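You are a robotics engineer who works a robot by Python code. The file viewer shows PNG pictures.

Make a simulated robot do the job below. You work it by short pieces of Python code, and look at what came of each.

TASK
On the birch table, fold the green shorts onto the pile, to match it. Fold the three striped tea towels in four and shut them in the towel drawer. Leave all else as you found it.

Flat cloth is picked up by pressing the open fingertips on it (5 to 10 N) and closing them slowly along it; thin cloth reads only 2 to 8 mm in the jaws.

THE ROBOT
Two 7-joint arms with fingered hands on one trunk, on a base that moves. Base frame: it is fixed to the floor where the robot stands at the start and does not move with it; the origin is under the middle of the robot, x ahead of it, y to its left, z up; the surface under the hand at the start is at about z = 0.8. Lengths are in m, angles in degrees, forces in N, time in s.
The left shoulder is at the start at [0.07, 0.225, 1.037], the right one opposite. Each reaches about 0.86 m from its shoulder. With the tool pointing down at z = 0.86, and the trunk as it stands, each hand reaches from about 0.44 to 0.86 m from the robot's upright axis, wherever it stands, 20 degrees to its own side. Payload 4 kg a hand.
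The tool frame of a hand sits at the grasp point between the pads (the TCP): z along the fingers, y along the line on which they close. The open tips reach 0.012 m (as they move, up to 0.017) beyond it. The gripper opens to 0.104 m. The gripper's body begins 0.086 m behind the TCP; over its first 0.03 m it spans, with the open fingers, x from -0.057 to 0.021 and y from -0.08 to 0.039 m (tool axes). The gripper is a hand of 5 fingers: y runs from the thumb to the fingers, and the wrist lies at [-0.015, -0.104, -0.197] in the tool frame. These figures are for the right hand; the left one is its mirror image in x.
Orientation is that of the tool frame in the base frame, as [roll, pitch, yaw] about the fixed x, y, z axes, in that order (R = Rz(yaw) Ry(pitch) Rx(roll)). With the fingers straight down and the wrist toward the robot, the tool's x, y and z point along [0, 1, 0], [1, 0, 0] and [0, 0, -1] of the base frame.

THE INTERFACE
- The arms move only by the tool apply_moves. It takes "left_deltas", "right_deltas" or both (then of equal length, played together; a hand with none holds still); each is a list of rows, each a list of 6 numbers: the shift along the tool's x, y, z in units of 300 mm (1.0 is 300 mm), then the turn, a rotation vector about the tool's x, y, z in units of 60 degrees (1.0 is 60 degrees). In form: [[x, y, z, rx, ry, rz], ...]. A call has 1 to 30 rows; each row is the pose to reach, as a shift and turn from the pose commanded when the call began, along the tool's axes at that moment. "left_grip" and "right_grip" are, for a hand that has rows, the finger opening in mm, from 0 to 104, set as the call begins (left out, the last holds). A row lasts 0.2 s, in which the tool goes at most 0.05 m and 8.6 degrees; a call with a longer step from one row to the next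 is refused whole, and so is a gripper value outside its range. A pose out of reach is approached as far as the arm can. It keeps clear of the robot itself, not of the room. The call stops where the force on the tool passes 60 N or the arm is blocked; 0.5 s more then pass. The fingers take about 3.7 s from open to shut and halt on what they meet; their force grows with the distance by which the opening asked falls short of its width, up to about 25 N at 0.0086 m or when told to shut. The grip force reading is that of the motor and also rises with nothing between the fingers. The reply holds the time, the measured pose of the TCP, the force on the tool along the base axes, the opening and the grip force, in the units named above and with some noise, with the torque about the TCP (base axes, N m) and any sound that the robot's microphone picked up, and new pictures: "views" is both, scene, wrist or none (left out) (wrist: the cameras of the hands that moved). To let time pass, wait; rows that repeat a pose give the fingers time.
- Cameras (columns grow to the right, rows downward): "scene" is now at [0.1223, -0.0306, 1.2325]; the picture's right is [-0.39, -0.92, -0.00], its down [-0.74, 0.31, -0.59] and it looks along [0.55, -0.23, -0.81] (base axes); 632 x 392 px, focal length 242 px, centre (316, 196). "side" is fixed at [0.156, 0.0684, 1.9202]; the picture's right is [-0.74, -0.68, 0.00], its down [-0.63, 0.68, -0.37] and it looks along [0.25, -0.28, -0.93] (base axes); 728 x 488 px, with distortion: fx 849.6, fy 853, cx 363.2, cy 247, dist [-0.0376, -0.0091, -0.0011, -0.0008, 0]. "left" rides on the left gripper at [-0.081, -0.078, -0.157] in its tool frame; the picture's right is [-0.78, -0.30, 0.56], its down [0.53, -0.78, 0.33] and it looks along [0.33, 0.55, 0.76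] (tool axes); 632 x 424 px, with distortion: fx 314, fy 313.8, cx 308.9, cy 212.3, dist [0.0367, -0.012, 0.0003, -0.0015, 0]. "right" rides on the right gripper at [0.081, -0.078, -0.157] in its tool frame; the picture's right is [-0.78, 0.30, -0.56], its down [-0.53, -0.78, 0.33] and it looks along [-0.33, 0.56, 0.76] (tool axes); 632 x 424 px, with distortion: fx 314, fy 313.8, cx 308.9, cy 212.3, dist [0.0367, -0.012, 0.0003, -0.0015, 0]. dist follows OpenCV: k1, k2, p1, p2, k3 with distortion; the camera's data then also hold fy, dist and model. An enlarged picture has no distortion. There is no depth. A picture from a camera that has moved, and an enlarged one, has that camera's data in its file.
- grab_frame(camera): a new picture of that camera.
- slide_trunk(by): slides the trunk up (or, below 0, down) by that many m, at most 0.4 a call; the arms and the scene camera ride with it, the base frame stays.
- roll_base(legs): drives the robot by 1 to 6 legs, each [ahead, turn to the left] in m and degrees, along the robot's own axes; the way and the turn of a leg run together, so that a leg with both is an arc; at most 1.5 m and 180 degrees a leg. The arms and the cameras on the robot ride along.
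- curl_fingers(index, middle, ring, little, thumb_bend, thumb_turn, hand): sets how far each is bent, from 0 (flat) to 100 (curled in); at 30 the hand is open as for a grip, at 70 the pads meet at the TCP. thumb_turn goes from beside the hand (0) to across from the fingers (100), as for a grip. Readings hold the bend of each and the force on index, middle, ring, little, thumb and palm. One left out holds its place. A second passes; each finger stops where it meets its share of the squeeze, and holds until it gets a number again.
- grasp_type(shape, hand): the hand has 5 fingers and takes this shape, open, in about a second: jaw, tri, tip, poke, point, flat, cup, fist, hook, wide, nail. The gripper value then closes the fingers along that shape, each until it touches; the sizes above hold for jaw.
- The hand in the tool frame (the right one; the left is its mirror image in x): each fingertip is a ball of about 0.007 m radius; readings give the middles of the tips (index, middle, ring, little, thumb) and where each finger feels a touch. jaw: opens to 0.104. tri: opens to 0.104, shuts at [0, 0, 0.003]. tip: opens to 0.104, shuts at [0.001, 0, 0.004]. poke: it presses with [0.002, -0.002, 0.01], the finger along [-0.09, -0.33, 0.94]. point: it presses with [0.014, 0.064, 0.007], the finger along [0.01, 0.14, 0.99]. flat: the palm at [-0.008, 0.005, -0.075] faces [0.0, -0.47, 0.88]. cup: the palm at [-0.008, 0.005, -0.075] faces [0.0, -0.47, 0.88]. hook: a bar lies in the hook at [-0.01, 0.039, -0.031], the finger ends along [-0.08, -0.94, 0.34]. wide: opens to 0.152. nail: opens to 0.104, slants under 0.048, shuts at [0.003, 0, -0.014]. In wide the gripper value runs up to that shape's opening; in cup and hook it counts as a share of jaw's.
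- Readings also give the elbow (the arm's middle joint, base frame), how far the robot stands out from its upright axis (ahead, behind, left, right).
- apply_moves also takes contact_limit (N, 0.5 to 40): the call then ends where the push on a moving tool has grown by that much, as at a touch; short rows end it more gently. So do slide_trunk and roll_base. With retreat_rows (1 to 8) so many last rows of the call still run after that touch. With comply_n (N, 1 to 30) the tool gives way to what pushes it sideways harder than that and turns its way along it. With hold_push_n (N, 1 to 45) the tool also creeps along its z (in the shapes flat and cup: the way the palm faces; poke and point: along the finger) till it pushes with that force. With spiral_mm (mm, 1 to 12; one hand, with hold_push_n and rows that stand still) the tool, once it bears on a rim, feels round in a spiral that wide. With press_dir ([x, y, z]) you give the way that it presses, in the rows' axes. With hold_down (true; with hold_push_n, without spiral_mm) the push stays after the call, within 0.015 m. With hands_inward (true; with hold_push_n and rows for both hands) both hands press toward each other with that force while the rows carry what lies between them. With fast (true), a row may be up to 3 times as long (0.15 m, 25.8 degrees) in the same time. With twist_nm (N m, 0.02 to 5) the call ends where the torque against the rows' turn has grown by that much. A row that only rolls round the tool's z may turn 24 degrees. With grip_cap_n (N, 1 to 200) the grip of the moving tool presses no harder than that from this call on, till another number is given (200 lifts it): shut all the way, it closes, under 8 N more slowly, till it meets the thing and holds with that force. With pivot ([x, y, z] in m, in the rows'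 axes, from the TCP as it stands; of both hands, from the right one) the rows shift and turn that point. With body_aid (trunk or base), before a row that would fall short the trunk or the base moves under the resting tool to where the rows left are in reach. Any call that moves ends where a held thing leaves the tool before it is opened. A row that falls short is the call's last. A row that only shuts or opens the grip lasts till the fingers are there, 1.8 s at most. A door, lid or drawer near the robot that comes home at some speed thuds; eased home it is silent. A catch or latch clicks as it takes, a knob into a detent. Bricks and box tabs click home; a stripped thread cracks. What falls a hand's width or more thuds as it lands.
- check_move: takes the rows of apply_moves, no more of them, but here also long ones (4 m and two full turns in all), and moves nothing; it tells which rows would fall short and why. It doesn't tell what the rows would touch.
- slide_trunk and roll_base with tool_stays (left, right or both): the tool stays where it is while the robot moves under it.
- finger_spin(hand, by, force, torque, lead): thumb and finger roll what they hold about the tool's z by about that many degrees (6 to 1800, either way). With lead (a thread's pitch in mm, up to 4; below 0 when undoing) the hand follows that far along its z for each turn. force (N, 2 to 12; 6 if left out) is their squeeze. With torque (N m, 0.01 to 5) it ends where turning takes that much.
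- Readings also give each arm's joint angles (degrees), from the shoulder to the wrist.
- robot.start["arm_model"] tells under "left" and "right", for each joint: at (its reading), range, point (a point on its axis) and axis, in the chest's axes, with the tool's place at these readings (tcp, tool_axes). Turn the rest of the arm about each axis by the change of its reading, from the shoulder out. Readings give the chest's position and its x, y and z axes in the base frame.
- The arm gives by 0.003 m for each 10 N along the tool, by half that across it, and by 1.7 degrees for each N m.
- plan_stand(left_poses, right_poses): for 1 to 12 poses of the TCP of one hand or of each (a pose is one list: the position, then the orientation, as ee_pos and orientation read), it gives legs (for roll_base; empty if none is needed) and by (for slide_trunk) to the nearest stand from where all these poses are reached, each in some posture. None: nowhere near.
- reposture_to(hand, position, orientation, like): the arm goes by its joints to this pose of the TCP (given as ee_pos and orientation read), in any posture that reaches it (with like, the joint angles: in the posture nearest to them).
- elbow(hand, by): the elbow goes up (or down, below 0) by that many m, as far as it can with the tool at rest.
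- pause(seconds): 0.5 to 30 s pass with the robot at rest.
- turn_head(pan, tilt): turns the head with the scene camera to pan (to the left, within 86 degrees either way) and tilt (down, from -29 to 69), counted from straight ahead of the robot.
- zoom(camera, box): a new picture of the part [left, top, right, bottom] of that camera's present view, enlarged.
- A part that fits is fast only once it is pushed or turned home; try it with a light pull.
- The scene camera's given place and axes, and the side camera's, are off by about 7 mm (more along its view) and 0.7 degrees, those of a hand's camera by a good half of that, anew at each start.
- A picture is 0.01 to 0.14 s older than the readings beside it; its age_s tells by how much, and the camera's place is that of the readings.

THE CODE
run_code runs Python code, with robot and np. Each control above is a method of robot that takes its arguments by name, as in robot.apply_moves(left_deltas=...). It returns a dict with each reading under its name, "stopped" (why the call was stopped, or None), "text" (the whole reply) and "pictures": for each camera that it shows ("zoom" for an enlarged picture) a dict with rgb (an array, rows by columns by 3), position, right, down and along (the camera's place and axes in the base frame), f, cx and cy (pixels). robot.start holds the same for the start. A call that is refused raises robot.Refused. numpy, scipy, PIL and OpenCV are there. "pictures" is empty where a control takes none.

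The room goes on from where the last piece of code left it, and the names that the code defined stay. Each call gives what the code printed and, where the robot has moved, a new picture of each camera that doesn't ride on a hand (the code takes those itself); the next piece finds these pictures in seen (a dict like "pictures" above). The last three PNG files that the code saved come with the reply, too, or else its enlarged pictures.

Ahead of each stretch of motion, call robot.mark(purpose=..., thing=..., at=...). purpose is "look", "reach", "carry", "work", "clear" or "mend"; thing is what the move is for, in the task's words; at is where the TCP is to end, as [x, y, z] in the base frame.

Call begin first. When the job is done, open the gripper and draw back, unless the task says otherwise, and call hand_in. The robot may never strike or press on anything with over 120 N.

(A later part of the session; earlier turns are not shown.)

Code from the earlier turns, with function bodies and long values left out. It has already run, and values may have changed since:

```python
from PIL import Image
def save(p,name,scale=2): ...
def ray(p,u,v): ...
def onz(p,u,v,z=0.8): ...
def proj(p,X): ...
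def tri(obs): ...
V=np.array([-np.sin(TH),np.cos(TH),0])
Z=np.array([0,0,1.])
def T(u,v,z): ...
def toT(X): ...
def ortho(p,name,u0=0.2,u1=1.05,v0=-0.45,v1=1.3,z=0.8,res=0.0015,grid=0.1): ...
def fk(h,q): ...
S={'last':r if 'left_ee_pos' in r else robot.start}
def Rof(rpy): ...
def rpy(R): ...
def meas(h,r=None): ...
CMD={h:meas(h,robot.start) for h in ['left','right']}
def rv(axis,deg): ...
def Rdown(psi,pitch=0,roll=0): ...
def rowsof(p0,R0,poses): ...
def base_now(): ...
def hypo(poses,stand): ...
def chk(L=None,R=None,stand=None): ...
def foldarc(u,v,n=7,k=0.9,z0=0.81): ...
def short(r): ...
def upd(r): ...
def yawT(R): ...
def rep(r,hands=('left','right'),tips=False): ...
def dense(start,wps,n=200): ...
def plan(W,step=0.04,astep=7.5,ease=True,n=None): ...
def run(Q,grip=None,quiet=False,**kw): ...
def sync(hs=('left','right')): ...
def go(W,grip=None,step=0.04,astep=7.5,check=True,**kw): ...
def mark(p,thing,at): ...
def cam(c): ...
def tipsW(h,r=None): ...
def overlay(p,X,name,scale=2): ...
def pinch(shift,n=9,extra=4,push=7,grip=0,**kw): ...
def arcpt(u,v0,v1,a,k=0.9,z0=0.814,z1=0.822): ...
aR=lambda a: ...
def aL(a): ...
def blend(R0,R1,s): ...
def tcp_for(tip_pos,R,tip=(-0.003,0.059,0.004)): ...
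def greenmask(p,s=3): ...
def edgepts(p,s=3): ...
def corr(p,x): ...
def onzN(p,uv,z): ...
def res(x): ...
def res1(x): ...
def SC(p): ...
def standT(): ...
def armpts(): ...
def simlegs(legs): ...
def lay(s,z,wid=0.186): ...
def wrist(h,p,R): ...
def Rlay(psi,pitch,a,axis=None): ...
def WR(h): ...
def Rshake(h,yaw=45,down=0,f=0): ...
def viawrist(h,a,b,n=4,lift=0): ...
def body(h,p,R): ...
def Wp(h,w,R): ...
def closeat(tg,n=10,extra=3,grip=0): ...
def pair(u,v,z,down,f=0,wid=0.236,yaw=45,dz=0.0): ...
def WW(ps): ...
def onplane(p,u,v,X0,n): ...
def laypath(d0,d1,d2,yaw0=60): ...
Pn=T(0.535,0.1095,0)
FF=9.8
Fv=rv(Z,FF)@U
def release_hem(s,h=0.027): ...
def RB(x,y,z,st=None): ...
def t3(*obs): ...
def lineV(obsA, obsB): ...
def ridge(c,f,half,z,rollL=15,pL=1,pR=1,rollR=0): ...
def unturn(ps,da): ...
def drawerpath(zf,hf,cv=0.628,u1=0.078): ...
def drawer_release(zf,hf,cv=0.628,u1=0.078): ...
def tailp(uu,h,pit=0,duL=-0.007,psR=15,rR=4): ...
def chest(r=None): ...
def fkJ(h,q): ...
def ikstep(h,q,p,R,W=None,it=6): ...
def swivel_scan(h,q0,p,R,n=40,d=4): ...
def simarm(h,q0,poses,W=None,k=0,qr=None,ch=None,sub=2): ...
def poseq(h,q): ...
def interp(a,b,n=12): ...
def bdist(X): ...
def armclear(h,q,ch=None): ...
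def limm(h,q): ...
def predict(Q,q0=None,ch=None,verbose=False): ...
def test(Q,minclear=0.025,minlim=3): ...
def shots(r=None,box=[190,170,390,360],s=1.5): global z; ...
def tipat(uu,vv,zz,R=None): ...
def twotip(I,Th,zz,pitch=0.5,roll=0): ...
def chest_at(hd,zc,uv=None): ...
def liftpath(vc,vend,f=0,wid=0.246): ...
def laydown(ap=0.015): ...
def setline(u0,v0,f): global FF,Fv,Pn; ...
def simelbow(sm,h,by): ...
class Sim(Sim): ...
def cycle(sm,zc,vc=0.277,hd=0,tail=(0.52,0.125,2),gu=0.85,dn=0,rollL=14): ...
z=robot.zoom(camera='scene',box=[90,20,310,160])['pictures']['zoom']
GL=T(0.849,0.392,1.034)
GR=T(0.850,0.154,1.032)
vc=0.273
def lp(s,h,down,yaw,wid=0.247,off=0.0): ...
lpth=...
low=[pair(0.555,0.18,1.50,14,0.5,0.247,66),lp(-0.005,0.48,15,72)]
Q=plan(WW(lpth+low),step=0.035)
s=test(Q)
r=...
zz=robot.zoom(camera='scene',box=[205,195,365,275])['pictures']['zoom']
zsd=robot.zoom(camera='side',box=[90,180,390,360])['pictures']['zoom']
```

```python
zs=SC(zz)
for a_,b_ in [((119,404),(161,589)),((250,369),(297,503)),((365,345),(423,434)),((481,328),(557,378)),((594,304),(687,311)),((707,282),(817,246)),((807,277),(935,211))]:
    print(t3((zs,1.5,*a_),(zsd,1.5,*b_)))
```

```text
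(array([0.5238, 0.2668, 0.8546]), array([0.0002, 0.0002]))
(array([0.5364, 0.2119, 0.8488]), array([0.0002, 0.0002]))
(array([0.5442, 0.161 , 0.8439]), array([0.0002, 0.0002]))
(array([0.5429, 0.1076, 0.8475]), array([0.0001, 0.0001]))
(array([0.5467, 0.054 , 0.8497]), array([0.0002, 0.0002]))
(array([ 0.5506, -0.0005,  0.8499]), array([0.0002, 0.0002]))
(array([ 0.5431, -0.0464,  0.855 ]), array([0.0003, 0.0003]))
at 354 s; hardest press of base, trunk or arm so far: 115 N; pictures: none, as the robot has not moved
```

```python
setline(0.522,0.123,2)
ap=0.016
ld=[lp(0.003,0.437,20,72),lp(0.04,0.40,25,72),lp(0.132,0.31,38,70),lp(0.235+ap,0.207,50,62),lp(0.245+ap,0.176,55,58),lp(0.19+ap,0.16,60,55),lp(0.11+ap,0.115,67,50)]
Q=plan(WW(ld),step=0.025); s=test(Q); print(s,S['pred'],len(Q['left']))
if not s:
    mark('work','yellow striped tea towel',lp(0.045,0.03,77,42)[0][0])
    r=run(Q,views='wrist'); shots(r,[160,120,420,300])
    zsd=robot.zoom(camera='side',box=[30,60,420,390])['pictures']['zoom']
    kw=dict(u0=0.46,u1=0.84,v0=-0.1,v1=0.33,z=0.803,res=0.0007,grid=0.02)
    Image.fromarray(np.hstack([ortho(SC(z),None,**kw),ortho(zsd,None,**kw)])).save('o.png')
```

```text
{} {'left': {'clear': (0.108, 'rail', 12), 'row': 16, 'lim': (4.3, 4), 'limrow': 1, 'q': array([ 32.,  26., -23., 100.,  38., -91., 119.]), 'elb': array([0.296, 0.463, 0.972]), 'minz': np.float64(0.972)}, 'right': {'clear': (0.097, 'rail', 12), 'row': 16, 'lim': (8.6, 4), 'limrow': 0, 'q': array([ 47.,  30., -48.,  93.,  49., -80., 128.]), 'elb': array([ 0.328, -0.276,  1.027]), 'minz': np.float64(1.027)}} 25
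t 359.4 stopped: None
  left T [0.6436 0.251  0.9159] err mm [ 0.   0.2 -0.1] ang 0.1 F [ 0.2  0.8 -0.1] gap 0.0 gf 25.0 [0.0, 0.0, 0.1, 0.0, 0.0, 0.1] q [32.0, 25.8, -23.2, 99.8, 37.6, -91.6, 119.3] elb [0.3  0.46 0.97]
  right T [0.6521 0.0039 0.9157] err mm [-0.2 -0.  -0.3] ang 0.3 F [0.4 1.6 1.7] gap 0.0 gf 24.8 [0.0, 0.0, 0.1, 0.1, 0.1, 0.1] q [47.5, 29.7, -48.0, 93.2, 48.8, -80.2, 128.3] elb [ 0.33 -0.28  1.03]
  * left joints allow a turn about the tool's z of : [360.0, -80.0]
  * right joints allow a turn about the tool's z of : [90.0, -360.0]
  * hardest press of base, trunk or arm so far : 115 N
  * stops so far : 1
at 360 s; hardest press of base, trunk or arm so far: 115 N; pictures: scene, side, left.png, a.png, o.png
```

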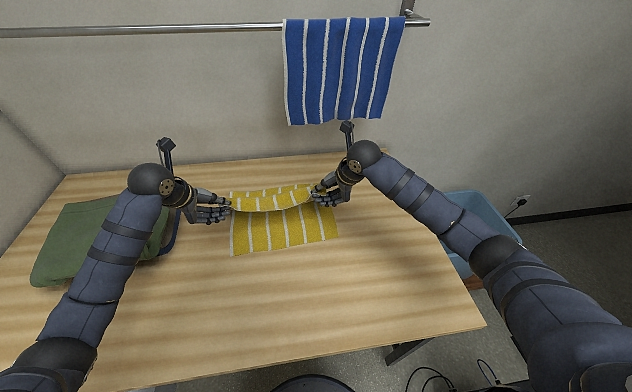

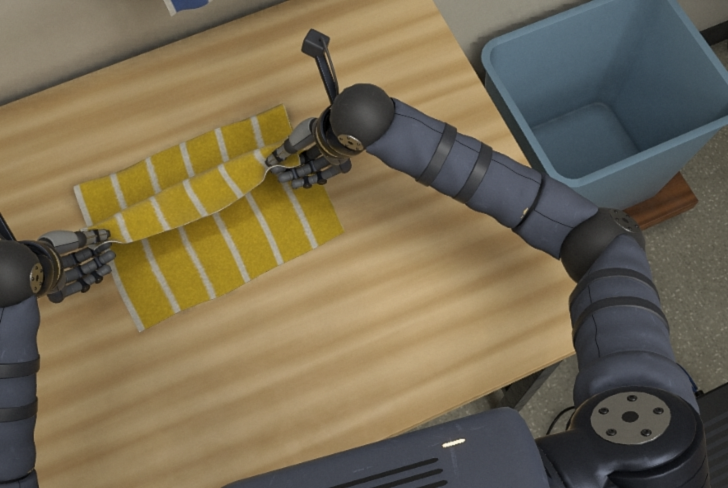

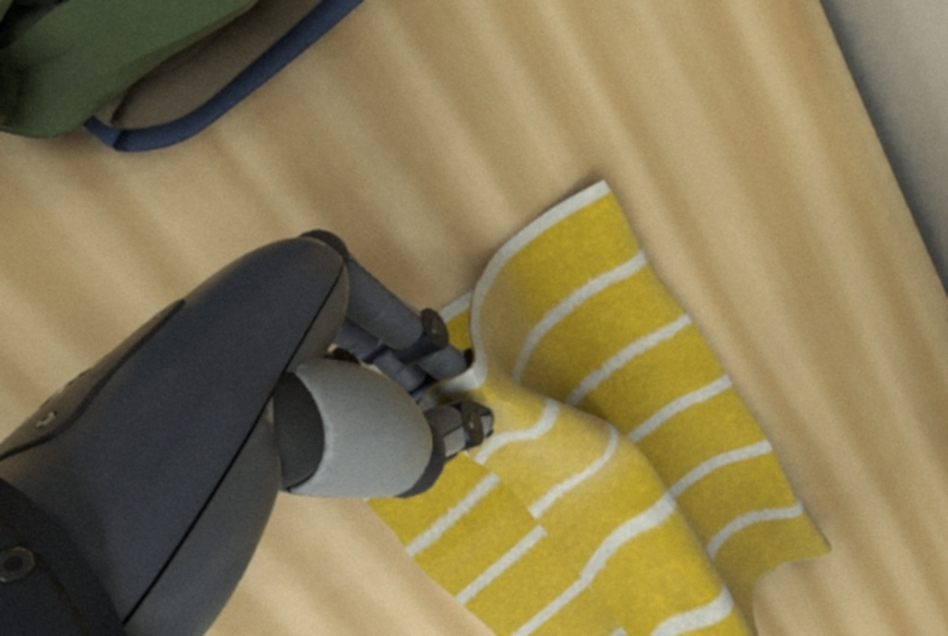

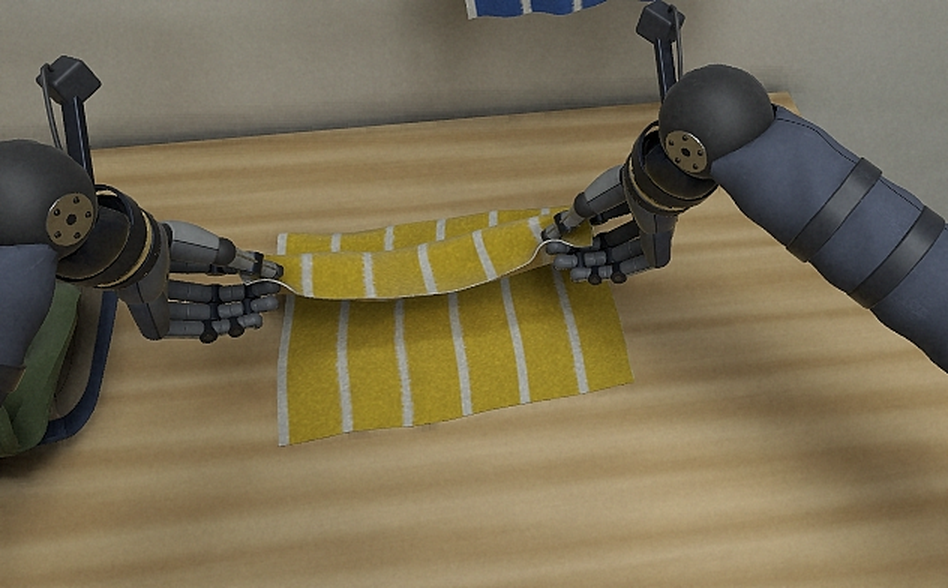

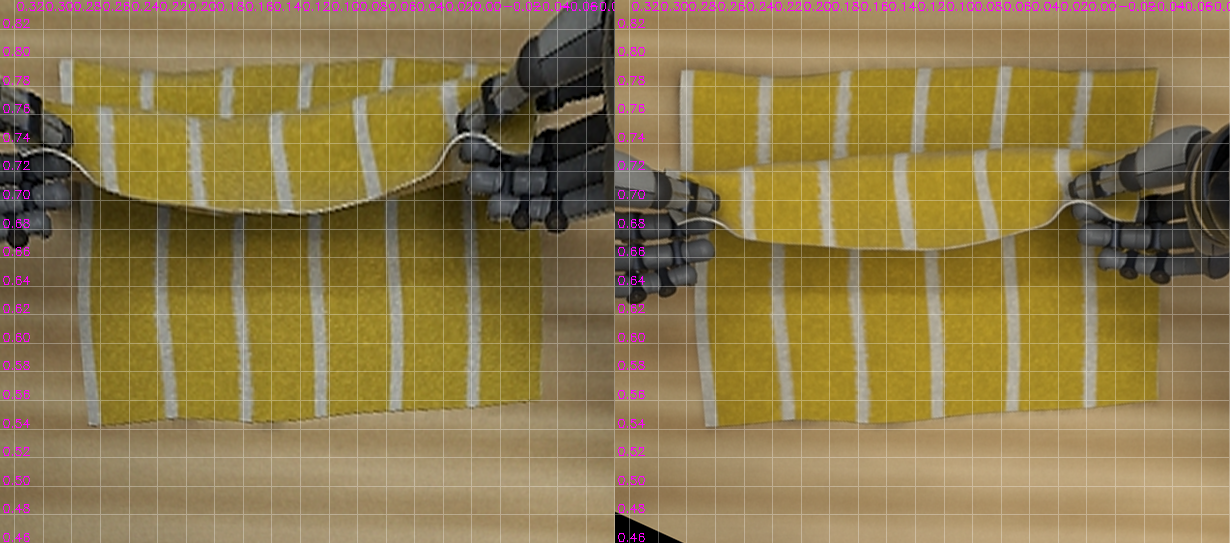

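```python
setline(0.549,0.111,3.3)
fin=[lp(0.058,0.072,73,46,0.247),lp(0.03,0.031,78,42,0.246)]
outp=[lp(0.029,0.035,80,46,0.30),lp(0.029,0.05,78,52,0.355),lp(0.027,0.095,74,58,0.39)]
Qf=plan(WW(fin),step=0.018); s=test(plan(WW(fin+outp),step=0.018)); print(s,S['pred'])
if not s:
    mark('work','yellow striped tea towel',fin[-1][0][0])
    r=run(Qf,quiet=True); print(r['stopped'])
    a=lp(0.029,0.033,80,42,0.247)
    mark('clear','yellow striped tea towel',outp[-1][0][0])
    Qo={k:[(CMD[k][0]+(a[i][0]-CMD[k][0])*(j+1)/4,blend(CMD[k][1],a[i][1],(j+1)/4)) for j in range(4)] for i,k in enumerate(['left','right'])}
    r=run(Qo,{'left':24,'right':24},quiet=True); print(r['stopped'],r['left_finger_gap'])
    r=go(WW(outp),step=0.016)
    z=robot.zoom(camera='scene',box=[160,130,420,300])['pictures']['zoom']; save(z,'a.png',1.5)
    zsd=robot.zoom(camera='side',box=[30,60,420,390])['pictures']['zoom']
    ortho(zsd,'o.png',u0=0.48,u1=0.84,v0=-0.1,v1=0.33,z=0.805,res=0.0004,grid=0.02)
```

```text
{} {'left': {'clear': (0.048, 'pile', 14), 'row': 10, 'lim': (16.7, 6), 'limrow': 6, 'q': array([ 17.,  35., -11., 109.,  53., -92., 116.]), 'elb': array([0.22 , 0.514, 0.96 ]), 'minz': np.float64(0.945)}, 'right': {'clear': (0.068, 'table', 14), 'row': 6, 'lim': (28.8, 6), 'limrow': 6, 'q': array([ 37.,  45., -40.,  99.,  68., -77., 116.]), 'elb': array([ 0.259, -0.35 ,  1.032]), 'minz': np.float64(1.007)}}
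None
None 0.0262
t 365.1 stopped: None
  left T [0.5643 0.3071 0.8962] err mm [-0.4 -0.2  0.2] ang 0.2 F [ 0.9  3.4 -2.4] gap 0.0259 gf 0.0 [0.0, 0.0, 0.0, 0.1, 0.0, 0.0] q [16.7, 34.8, -10.5, 108.9, 52.7, -91.8, 116.0] elb [0.22 0.51 0.96]
  right T [ 0.587  -0.0826  0.8961] err mm [-0.2 -0.5  0.1] ang 0.2 F [-0.6  1.5  0.4] gap 0.024 gf 0.2 [0.1, 0.0, 0.1, 0.0, 0.1, 0.0] q [37.1, 45.6, -40.0, 98.8, 67.7, -76.3, 116.3] elb [ 0.26 -0.35  1.03]
  * left joints allow a turn about the tool's z of : [80.0, -80.0]
  * right joints allow a turn about the tool's z of : [100.0, -60.0]
  * hardest press of base, trunk or arm so far : 115 N
  * stops so far : 1
at 365 s; hardest press of base, trunk or arm so far: 115 N; pictures: scene, side, a.png, o.png
```

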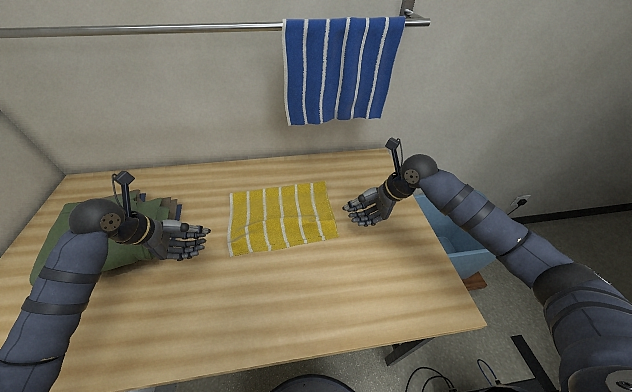

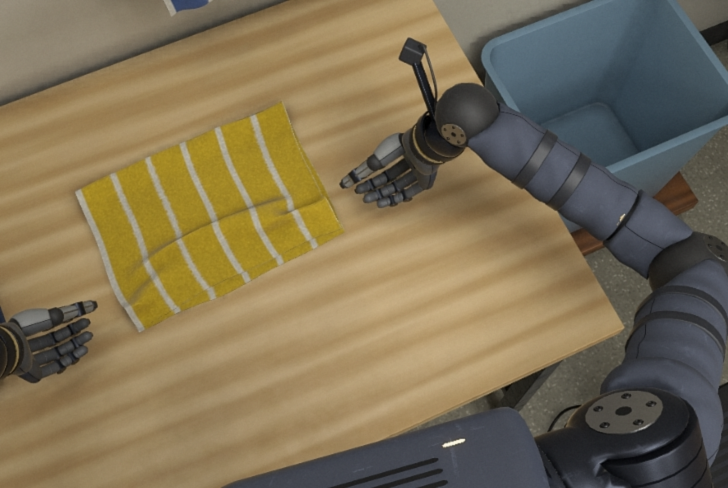

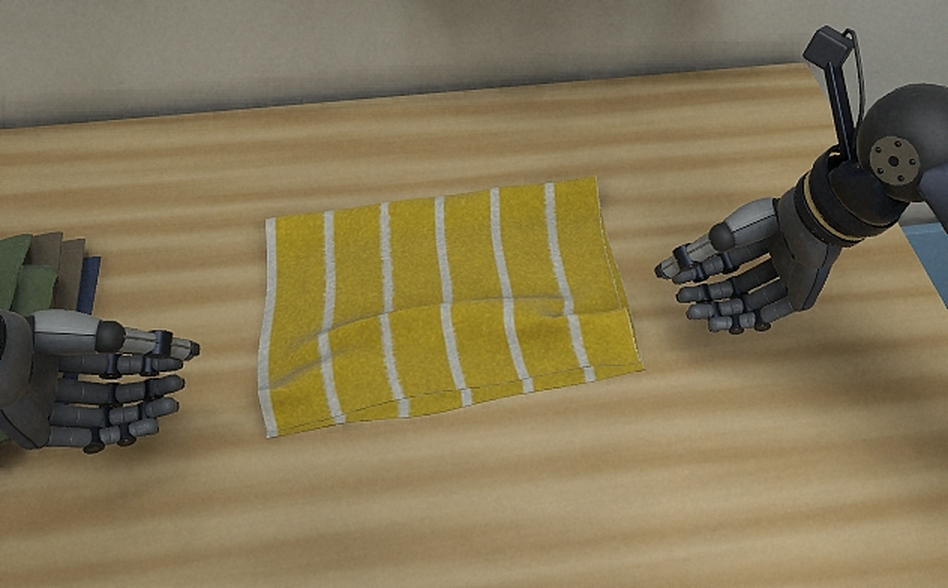

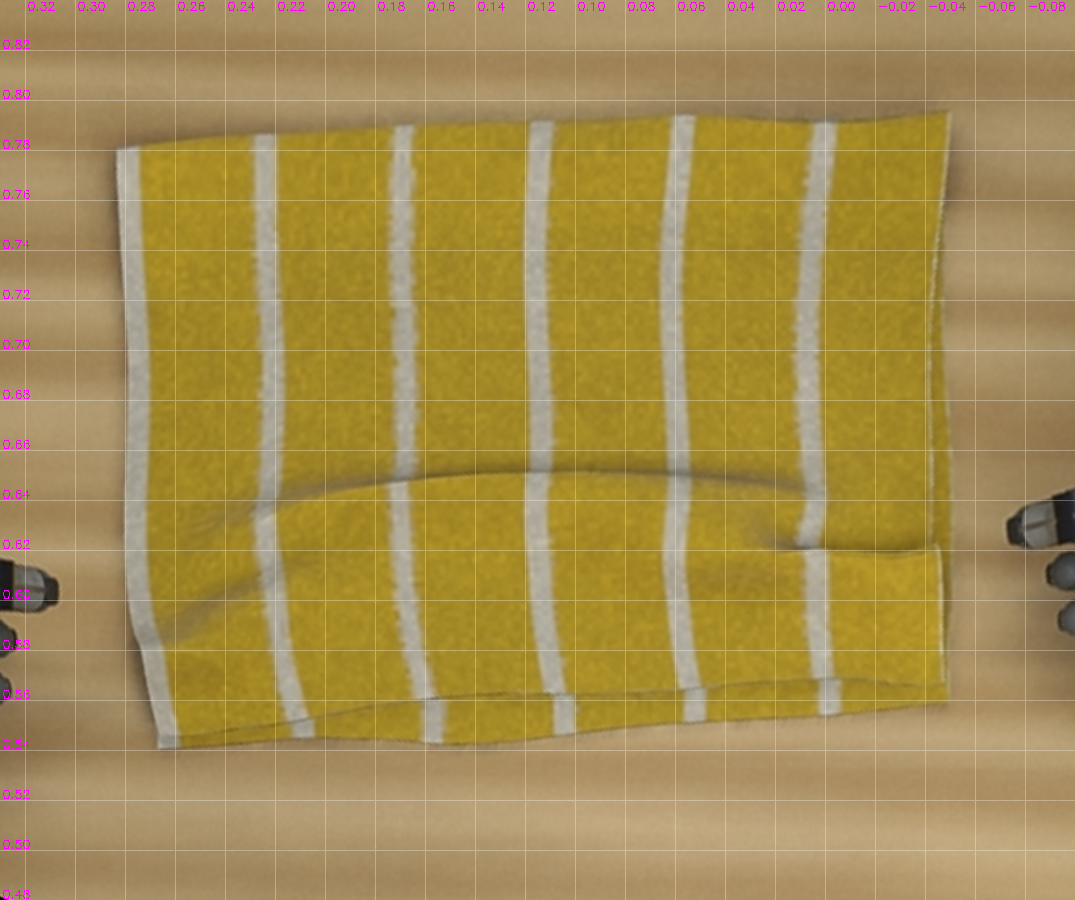

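```python
def ridge2(near,far,z,rollL=13,pL=1,pR=1,f=None,dz=0):
    f=np.degrees(np.arctan2(far[1]-near[1],far[0]-near[0])) if f is None else f
    return (T(*far,z+dz),Rdown(f-90,pL,rollL)),(T(*near,z),Rdown(f+90,pR,0))
NEAR=(0.583,0.093); FAR=(0.760,0.101); half=np.linalg.norm(np.subtract(FAR,NEAR))/2; C=tuple((np.add(NEAR,FAR)/2)); f=2.6
hov=ridge2(NEAR,FAR,0.886,pL=2)
Wh={'left':[(T(0.62,0.27,0.915),Rdown(10,-5,5)),hov[0]],'right':[(T(0.565,-0.03,0.905),Rdown(-5,-5,0)),hov[1]]}
u,v,ph=standT()
sm=Sim(); sm.go('hover',Wh); sm.stand(ph,1.156)
sm.go('press',WW([ridge2(NEAR,FAR,0.812,pL=2)]))
hf=half+0.002
over=ridge((0.2,0.63),90,hf,1.05,11); tgt=unturn(over,76-ph)
sm.go('lift4',WW([ridge((C[0]-0.012,C[1]),f,hf,0.95,13),tgt])); sm.stand(76,1.156)
sm.go('drawer',WW(drawerpath(0.68,hf))); sm.show()
Q=plan(Wh); print(test(Q),len(Q['left']))
```

```text
hover l (0.06, 'pile', 14) (16.8, 6) 0.964 -56 [ 71.   1. -56.  25.  87. -61. -81.]
hover r (0.119, 'table', 14) (27.4, 6) 1.035 -56 [ 64.  23. -73.  77.  94. -64. -50.]
press l (0.056, 'table', 14) (19.1, 4) 1.054 -60 [ 70.  -1. -56.  21.  87. -60. -84.]
press r (0.055, 'table', 14) (46.1, 2) 1.02 -63 [ 63.  23. -74.  77.  93. -63. -50.]
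lift4 l (0.075, 'table', 14) (23.8, 2) 1.056 -62 [ 82.  17. -58.  73.  80. -76. -28.]
lift4 r (0.075, 'table', 14) (31.5, 6) 1.029 -64 [ 81.  34. -62. 100. 110. -83. -37.]
drawer l (0.022, 'dfront', 14) (38.8, 2) 0.973 -52 [ 51.  27. -67.  68.  74. -52. -50.]
drawer r (0.062, 'dfront', 14) (32.9, 6) 0.963 -57 [ 53.  14. -83.  82.  78. -57. -45.]
{} 27
at 365 s; hardest press of base, trunk or arm so far: 115 N; pictures: scene, side
```

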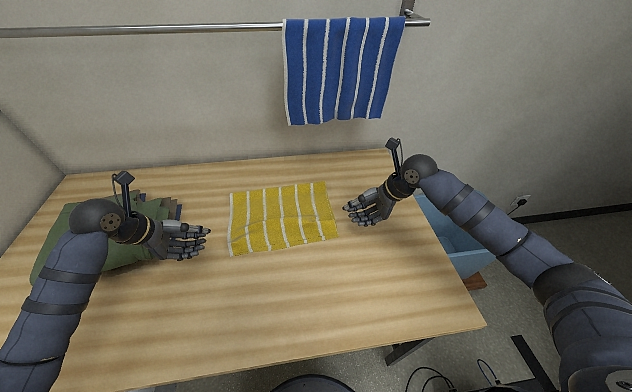

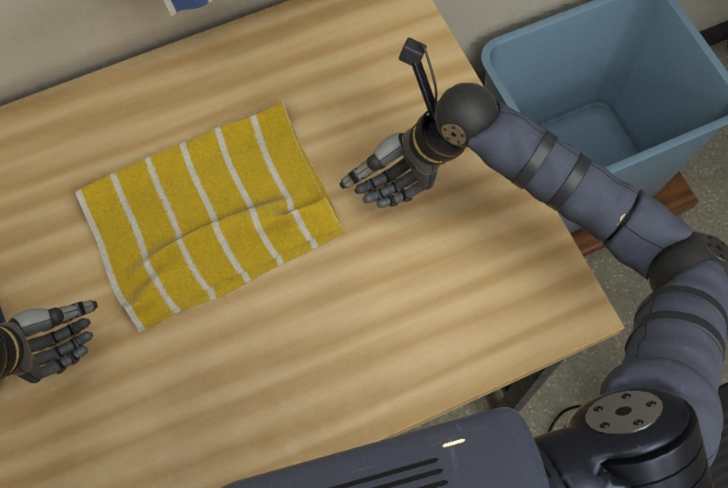

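```python
mark('reach','yellow striped tea towel',T(*NEAR,0.814))
r=go(Wh,{'left':60,'right':60},astep=8.2,quiet=True); print(r['stopped'])
r=upd(robot.slide_trunk(by=-0.06)); sync(); rep(r)
tg=ridge2(NEAR,FAR,0.824,pL=2)
if not r['stopped']:
    r=run({'left':[tg[0]]*8,'right':[tg[1]]*8},hold_push_n=9,views='wrist',quiet=True); rep(r,tips=True)
    shots(r,[195,140,365,280])
```

```text
None
t 372.0 stopped: None
  left T [0.76   0.1007 0.8271] err mm [ 0.4 -0.5  0.6] ang 0.0 F [ 0.2 -0.5 -0.8] gap 0.0589 gf 0.0 [0.2, 0.0, 0.0, 0.0, 0.0, 0.0] q [70.4, 0.3, -54.9, 24.8, 85.4, -61.6, -80.7] elb [0.43 0.31 1.06]
  right T [0.5829 0.0928 0.8266] err mm [ 0.4 -0.5  0.5] ang 0.0 F [-0.4  0.5 -0.8] gap 0.0586 gf 0.1 [0.1, 0.0, 0.0, 0.0, 0.1, 0.0] q [64.0, 22.6, -72.3, 77.1, 93.5, -64.6, -49.8] elb [ 0.39 -0.24  1.02]
  * hardest press of base, trunk or arm so far : 115 N
  * stops so far : 1
t 374.1 stopped: None
  left T [0.7632 0.0986 0.8138] err mm [-1.  -0.9  5.3] ang 0.0 F [-2.1  1.8  8.9] gap 0.0602 gf 0.0 [0.0, 0.0, 0.0, 0.0, 0.0, 0.0] q [73.4, -6.0, -52.3, 9.3, 87.4, -60.3, -90.4] elb [0.43 0.27 1.07]
    tips [[np.float64(0.76), np.float64(0.063), np.float64(0.81)], [np.float64(0.777), np.float64(0.063), np.float64(0.814)], [np.float64(0.791), np.float64(0.065), np.float64(0.821)], [np.float64(0.804), np.float64(0.064), np.float64(0.837)], [np.float64(0.761), np.float64(0.138), np.float64(0.809)]]
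  right T [0.5829 0.0929 0.8135] err mm [-0.4  0.3  5.8] ang 0.0 F [ 0.7 -0.   7.1] gap 0.0608 gf 0.0 [0.0, 0.1, 0.1, 0.0, 0.0, 0.1] q [62.9, 22.2, -72.7, 76.3, 92.2, -63.5, -50.8] elb [ 0.39 -0.23  1.02]
    tips [[np.float64(0.574), np.float64(0.131), np.float64(0.81)], [np.float64(0.592), np.float64(0.131), np.float64(0.81)], [np.float64(0.61), np.float64(0.131), np.float64(0.814)], [np.float64(0.623), np.float64(0.134), np.float64(0.826)], [np.float64(0.586), np.float64(0.055), np.float64(0.81)]]
  * left_mean force : [-1.02, 1.26, 6.38]
  * right_mean force : [0.44, -0.16, 5.89]
  * left joints allow a turn about the tool's z of : [0.0, 0.0]
  * right joints allow a turn about the tool's z of : [160.0, -90.0]
  * hardest press of base, trunk or arm so far : 115 N
  * stops so far : 1
at 374 s; hardest press of base, trunk or arm so far: 115 N; pictures: scene, side, right.png, left.png, a.png
```

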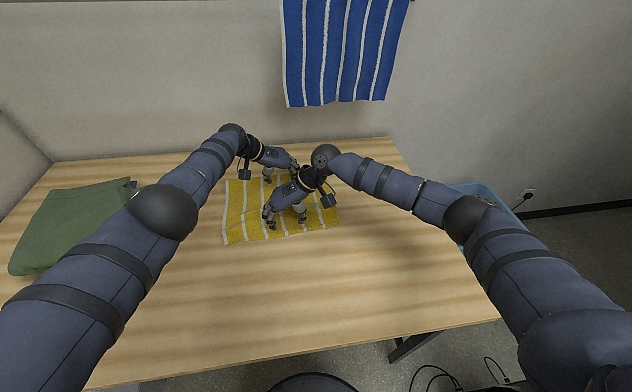

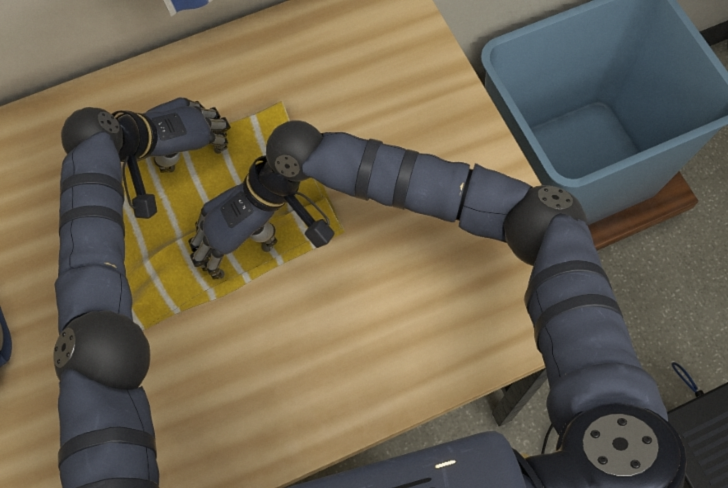

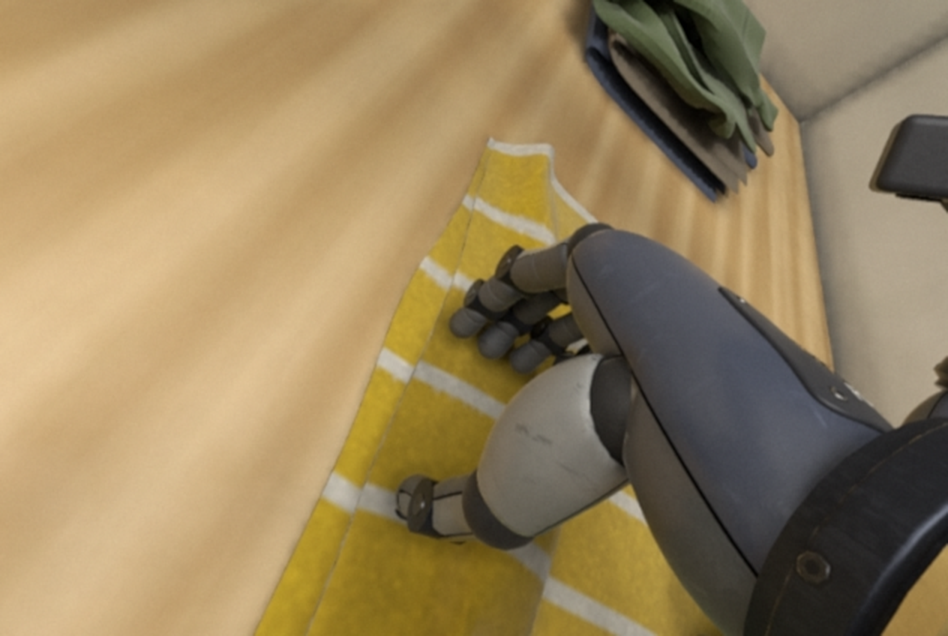

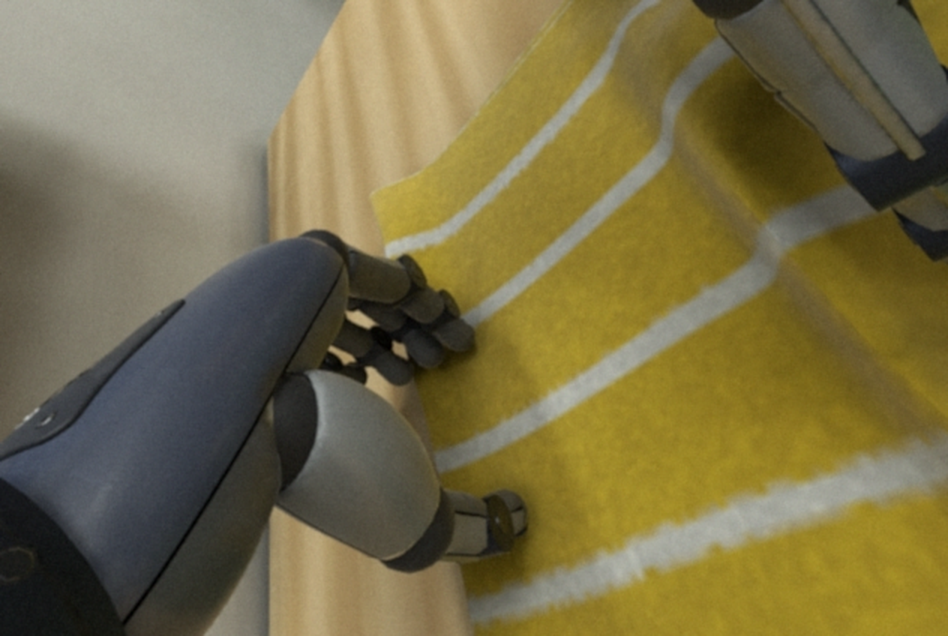

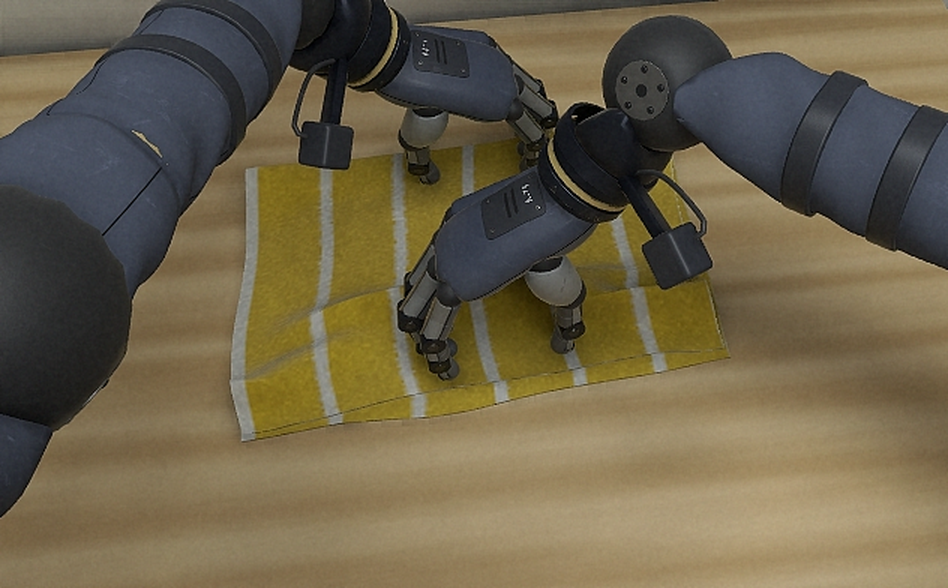

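```python
mark('work','yellow striped tea towel',T(0.49,0.05,1.05))
r=pinch({'left':T(-0.003,0,0),'right':T(-0.003,0,0)},n=10,extra=4,push=9)
if not r['stopped']:
    pL,pR=toT(meas('left')[0]),toT(meas('right')[0]); hf=np.linalg.norm((pL-pR)[:2])/2+0.001; C=tuple((pL+pR)[:2]/2); print(hf,C)
    a=ridge((C[0]-0.008,C[1]),f,hf,0.865,13,2,1)
    Q=plan(WW([a]),step=0.012); s=test(Q,minlim=0); print(s)
    if not s:
        r=run(Q,views='wrist'); shots(r,[195,130,365,280])
```

```text
t 380.3 stopped: None
  left T [0.7618 0.0985 0.8127] err mm [ 0.7 -1.1  4.2] ang 0.8 F [ 1.9 -1.8  9.6] gap 0.0016 gf 25.2 [0.0, 0.0, 0.1, 0.0, 0.6, 0.0] q [71.3, -3.7, -51.5, 14.9, 85.8, -60.3, -88.1] elb [0.43 0.28 1.06]
  right T [0.5808 0.0927 0.8124] err mm [0.5 0.1 4.7] ang 0.4 F [ 2.8 -1.   9.4] gap 0.0 gf 24.6 [0.1, 0.0, 0.0, 0.0, 0.0, 0.0] q [62.3, 22.6, -72.5, 76.9, 92.0, -63.0, -50.8] elb [ 0.38 -0.24  1.02]
  * left_mean force : [1.01, -1.54, 9.67]
  * left_touch : [None, None, None, None, [-0.0049, -0.0089, 0.0118]]
  * right_mean force : [1.87, -2.33, 9.21]
  * left joints allow a turn about the tool's z of : [0.0, -100.0]
  * right joints allow a turn about the tool's z of : [160.0, -110.0]
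  * hardest press of base, trunk or arm so far : 115 N
  * stops so far : 1
0.09155248478092687 (np.float64(0.6713059638556635), np.float64(0.09560640873821458))
{}
t 382.3 stopped: None
  left T [0.7555 0.0991 0.8658] err mm [ 0.7 -0.7  0.8] ang 0.7 F [-2.3 -0.7 -1.4] gap 0.0 gf 24.9 [0.0, 0.1, 0.1, 0.0, 0.1, 0.1] q [72.3, 4.1, -58.4, 33.8, 86.5, -64.1, -72.8] elb [0.44 0.33 1.06]
  right T [0.5728 0.0921 0.8657] err mm [1.  0.6 0.7] ang 0.6 F [ 1.6  0.  -1.9] gap 0.0 gf 24.9 [0.1, 0.0, 0.0, 0.0, 0.0, 0.0] q [66.1, 24.5, -70.4, 82.7, 93.4, -67.4, -44.3] elb [ 0.39 -0.25  1.04]
  * left joints allow a turn about the tool's z of : [10.0, -100.0]
  * right joints allow a turn about the tool's z of : [190.0, -110.0]
  * hardest press of base, trunk or arm so far : 115 N
  * stops so far : 1
at 383 s; hardest press of base, trunk or arm so far: 115 N; pictures: scene, side, right.png, left.png, a.png
```

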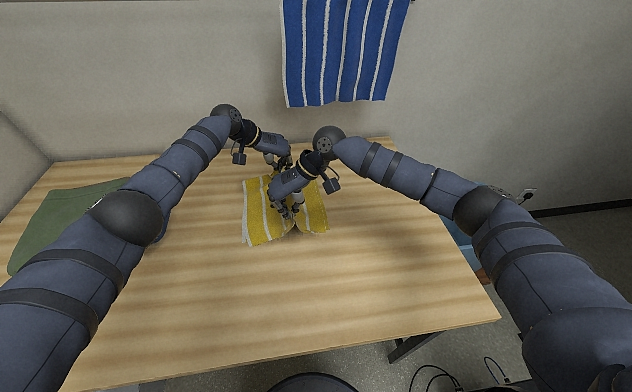

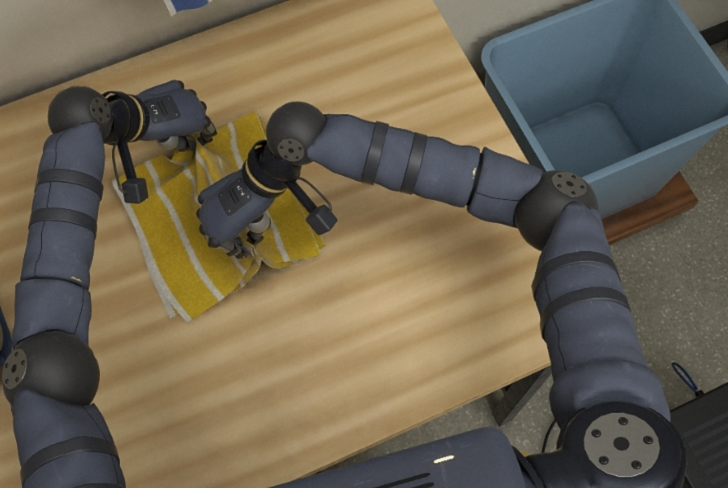

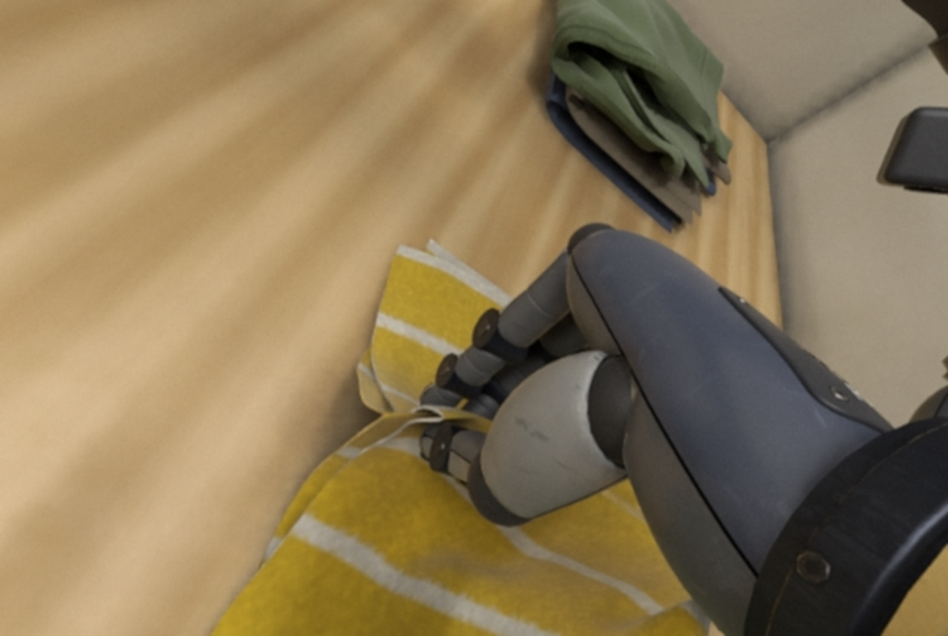

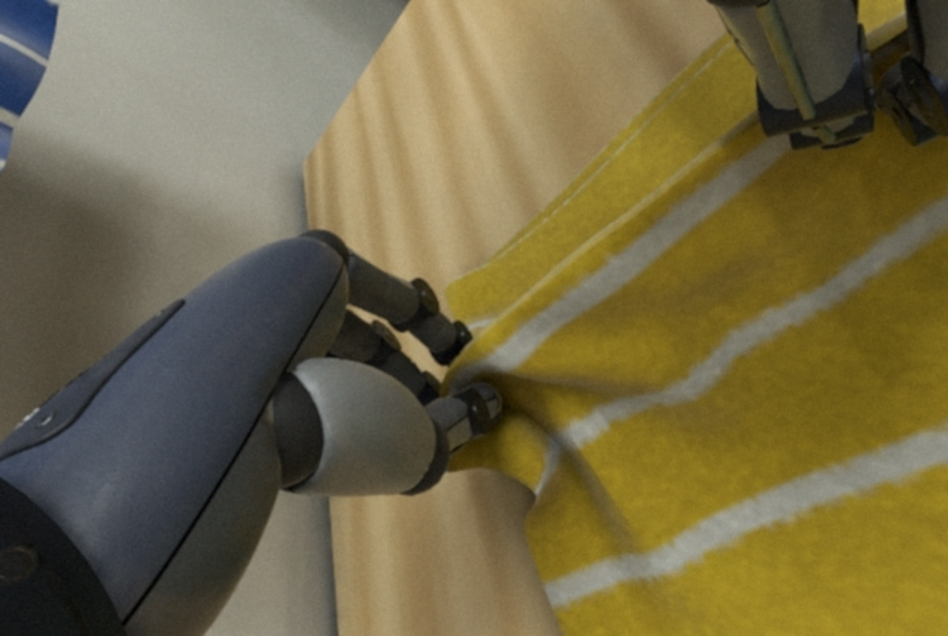

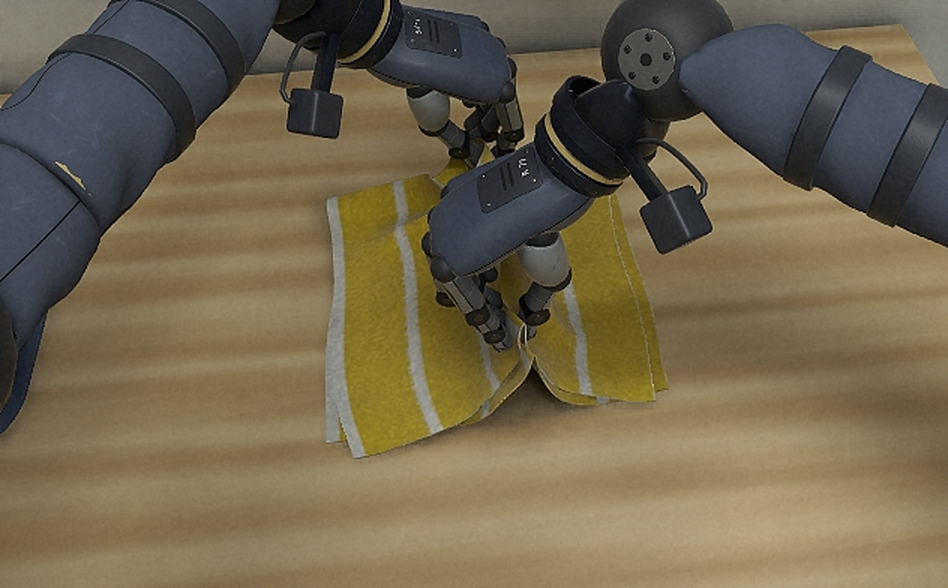

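```python
u,v,ph=standT(); H1=76
over=ridge((0.2,0.625),90,hf,1.05,11,1,1); tgt=unturn(over,H1-ph)
ps=[ridge((C[0]-0.022,C[1]-0.002),f,hf,0.95,13,2,1),tgt]
Q=plan(WW(ps),step=0.022); s=test(Q); print(s,len(Q['left']))
if not s:
    r=run(Q,views='wrist'); shots(r,[180,30,460,260])
```

```text
{} 12
t 385.4 stopped: None
  left T [0.6757 0.0895 1.0509] err mm [ 2.4 -2.6  0.9] ang 0.5 F [-1.3 -0.1 -1.9] gap 0.0 gf 13.4 [0.1, 0.0, 0.0, 0.0, 0.1, 0.1] q [82.3, 16.7, -59.1, 72.8, 80.7, -76.3, -28.2] elb [0.44 0.4  1.12]
  right T [0.4974 0.0523 1.0514] err mm [2.5 1.  1.4] ang 0.8 F [ 1.7  0.6 -1.3] gap 0.0 gf 24.8 [0.0, 0.1, 0.0, 0.1, 0.0, 0.0] q [80.0, 32.4, -60.2, 99.2, 109.2, -85.1, -35.9] elb [ 0.39 -0.29  1.12]
  * left joints allow a turn about the tool's z of : [50.0, -100.0]
  * right joints allow a turn about the tool's z of : [230.0, -130.0]
  * hardest press of base, trunk or arm so far : 115 N
  * stops so far : 1
at 386 s; hardest press of base, trunk or arm so far: 115 N; pictures: scene, side, right.png, left.png, a.png
```

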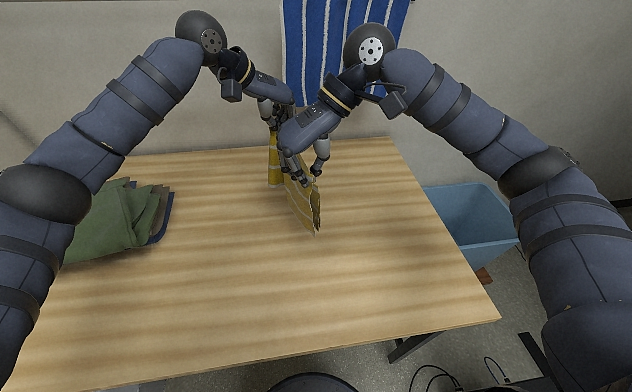

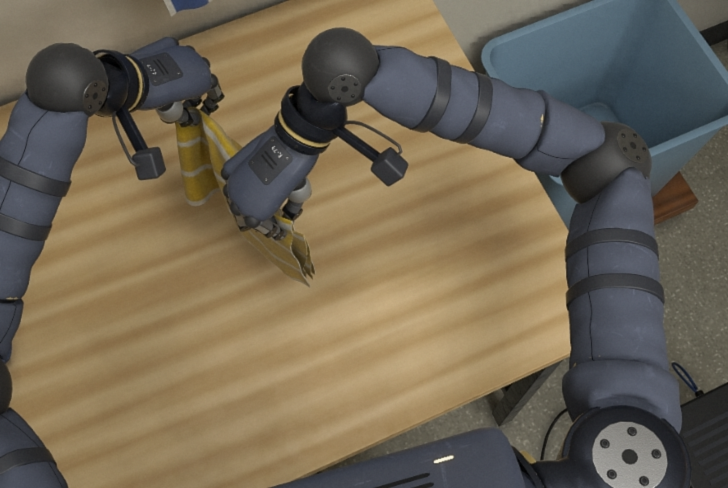

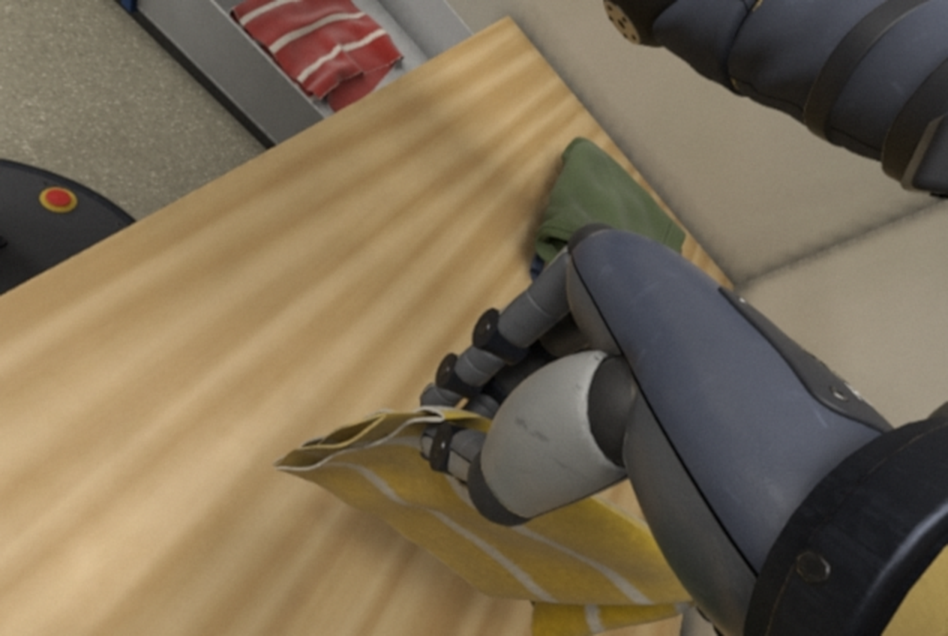

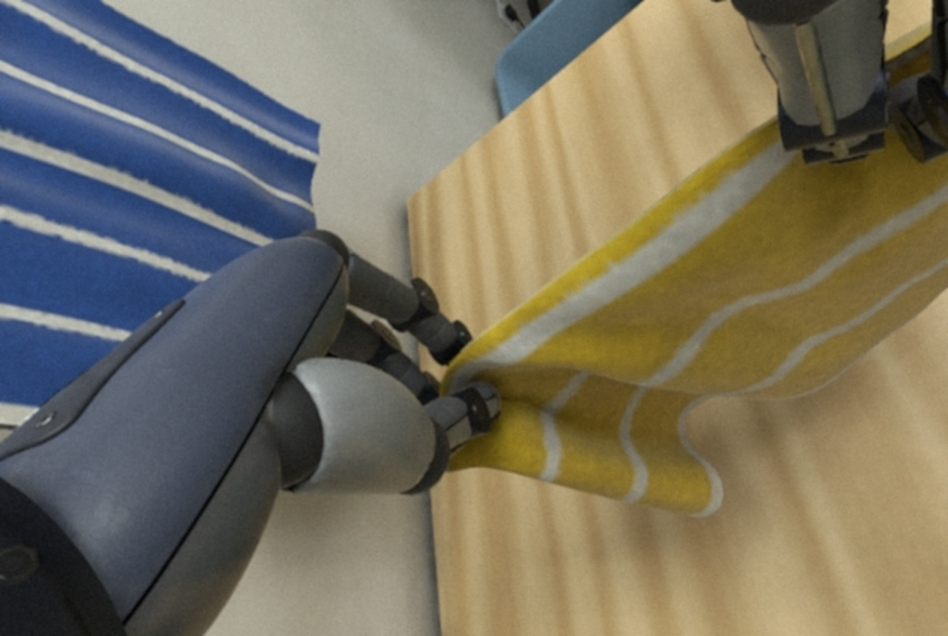

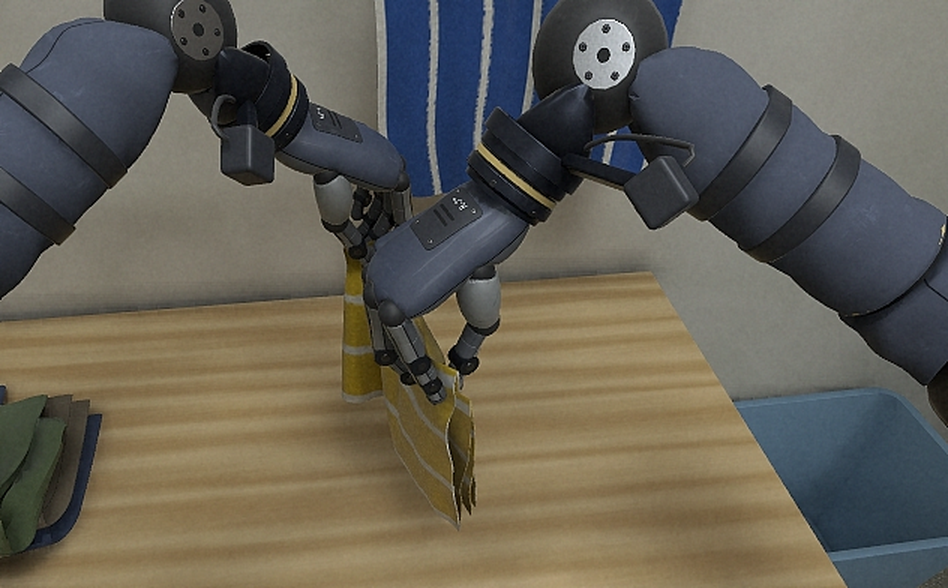

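```python
mark('carry','yellow striped tea towel',T(0.08,0.535,0.70))
r=upd(robot.roll_base(legs=[[0,H1-ph]])); sync(); rep(r); print(standT())
shots(None,[225,120,375,320],2)
zr=robot.zoom(camera='right',box=[150,240,330,360])['pictures']['zoom']; save(zr,'right.png',1.5)
```

```text
t 390.4 stopped: None
  left T [0.2001 0.7198 1.0509] err mm [ 1.4 -0.1  0.1] ang 0.0 F [-0.1 -2.1  0.2] gap 0.0003 gf 24.7 [0.0, 0.0, 0.0, 0.0, 0.1, 0.0] q [82.3, 16.8, -59.1, 72.9, 80.5, -76.4, -27.7] elb [-0.16  0.56  1.12]
  right T [0.1971 0.5379 1.0506] err mm [0.9 0.2 0.3] ang 0.0 F [-0.8  1.9 -0.9] gap 0.0 gf 25.0 [0.0, 0.1, 0.1, 0.0, 0.1, 0.1] q [79.9, 32.3, -60.2, 99.1, 109.1, -85.1, -36.0] elb [0.51 0.36 1.12]
  * hardest press of base, trunk or arm so far : 115 N
  * stops so far : 1
(np.float64(0.03988870439627299), np.float64(0.10781939186244167), np.float64(75.7))
at 392 s; hardest press of base, trunk or arm so far: 115 N; pictures: scene, side, left.png, a.png, right.png
```

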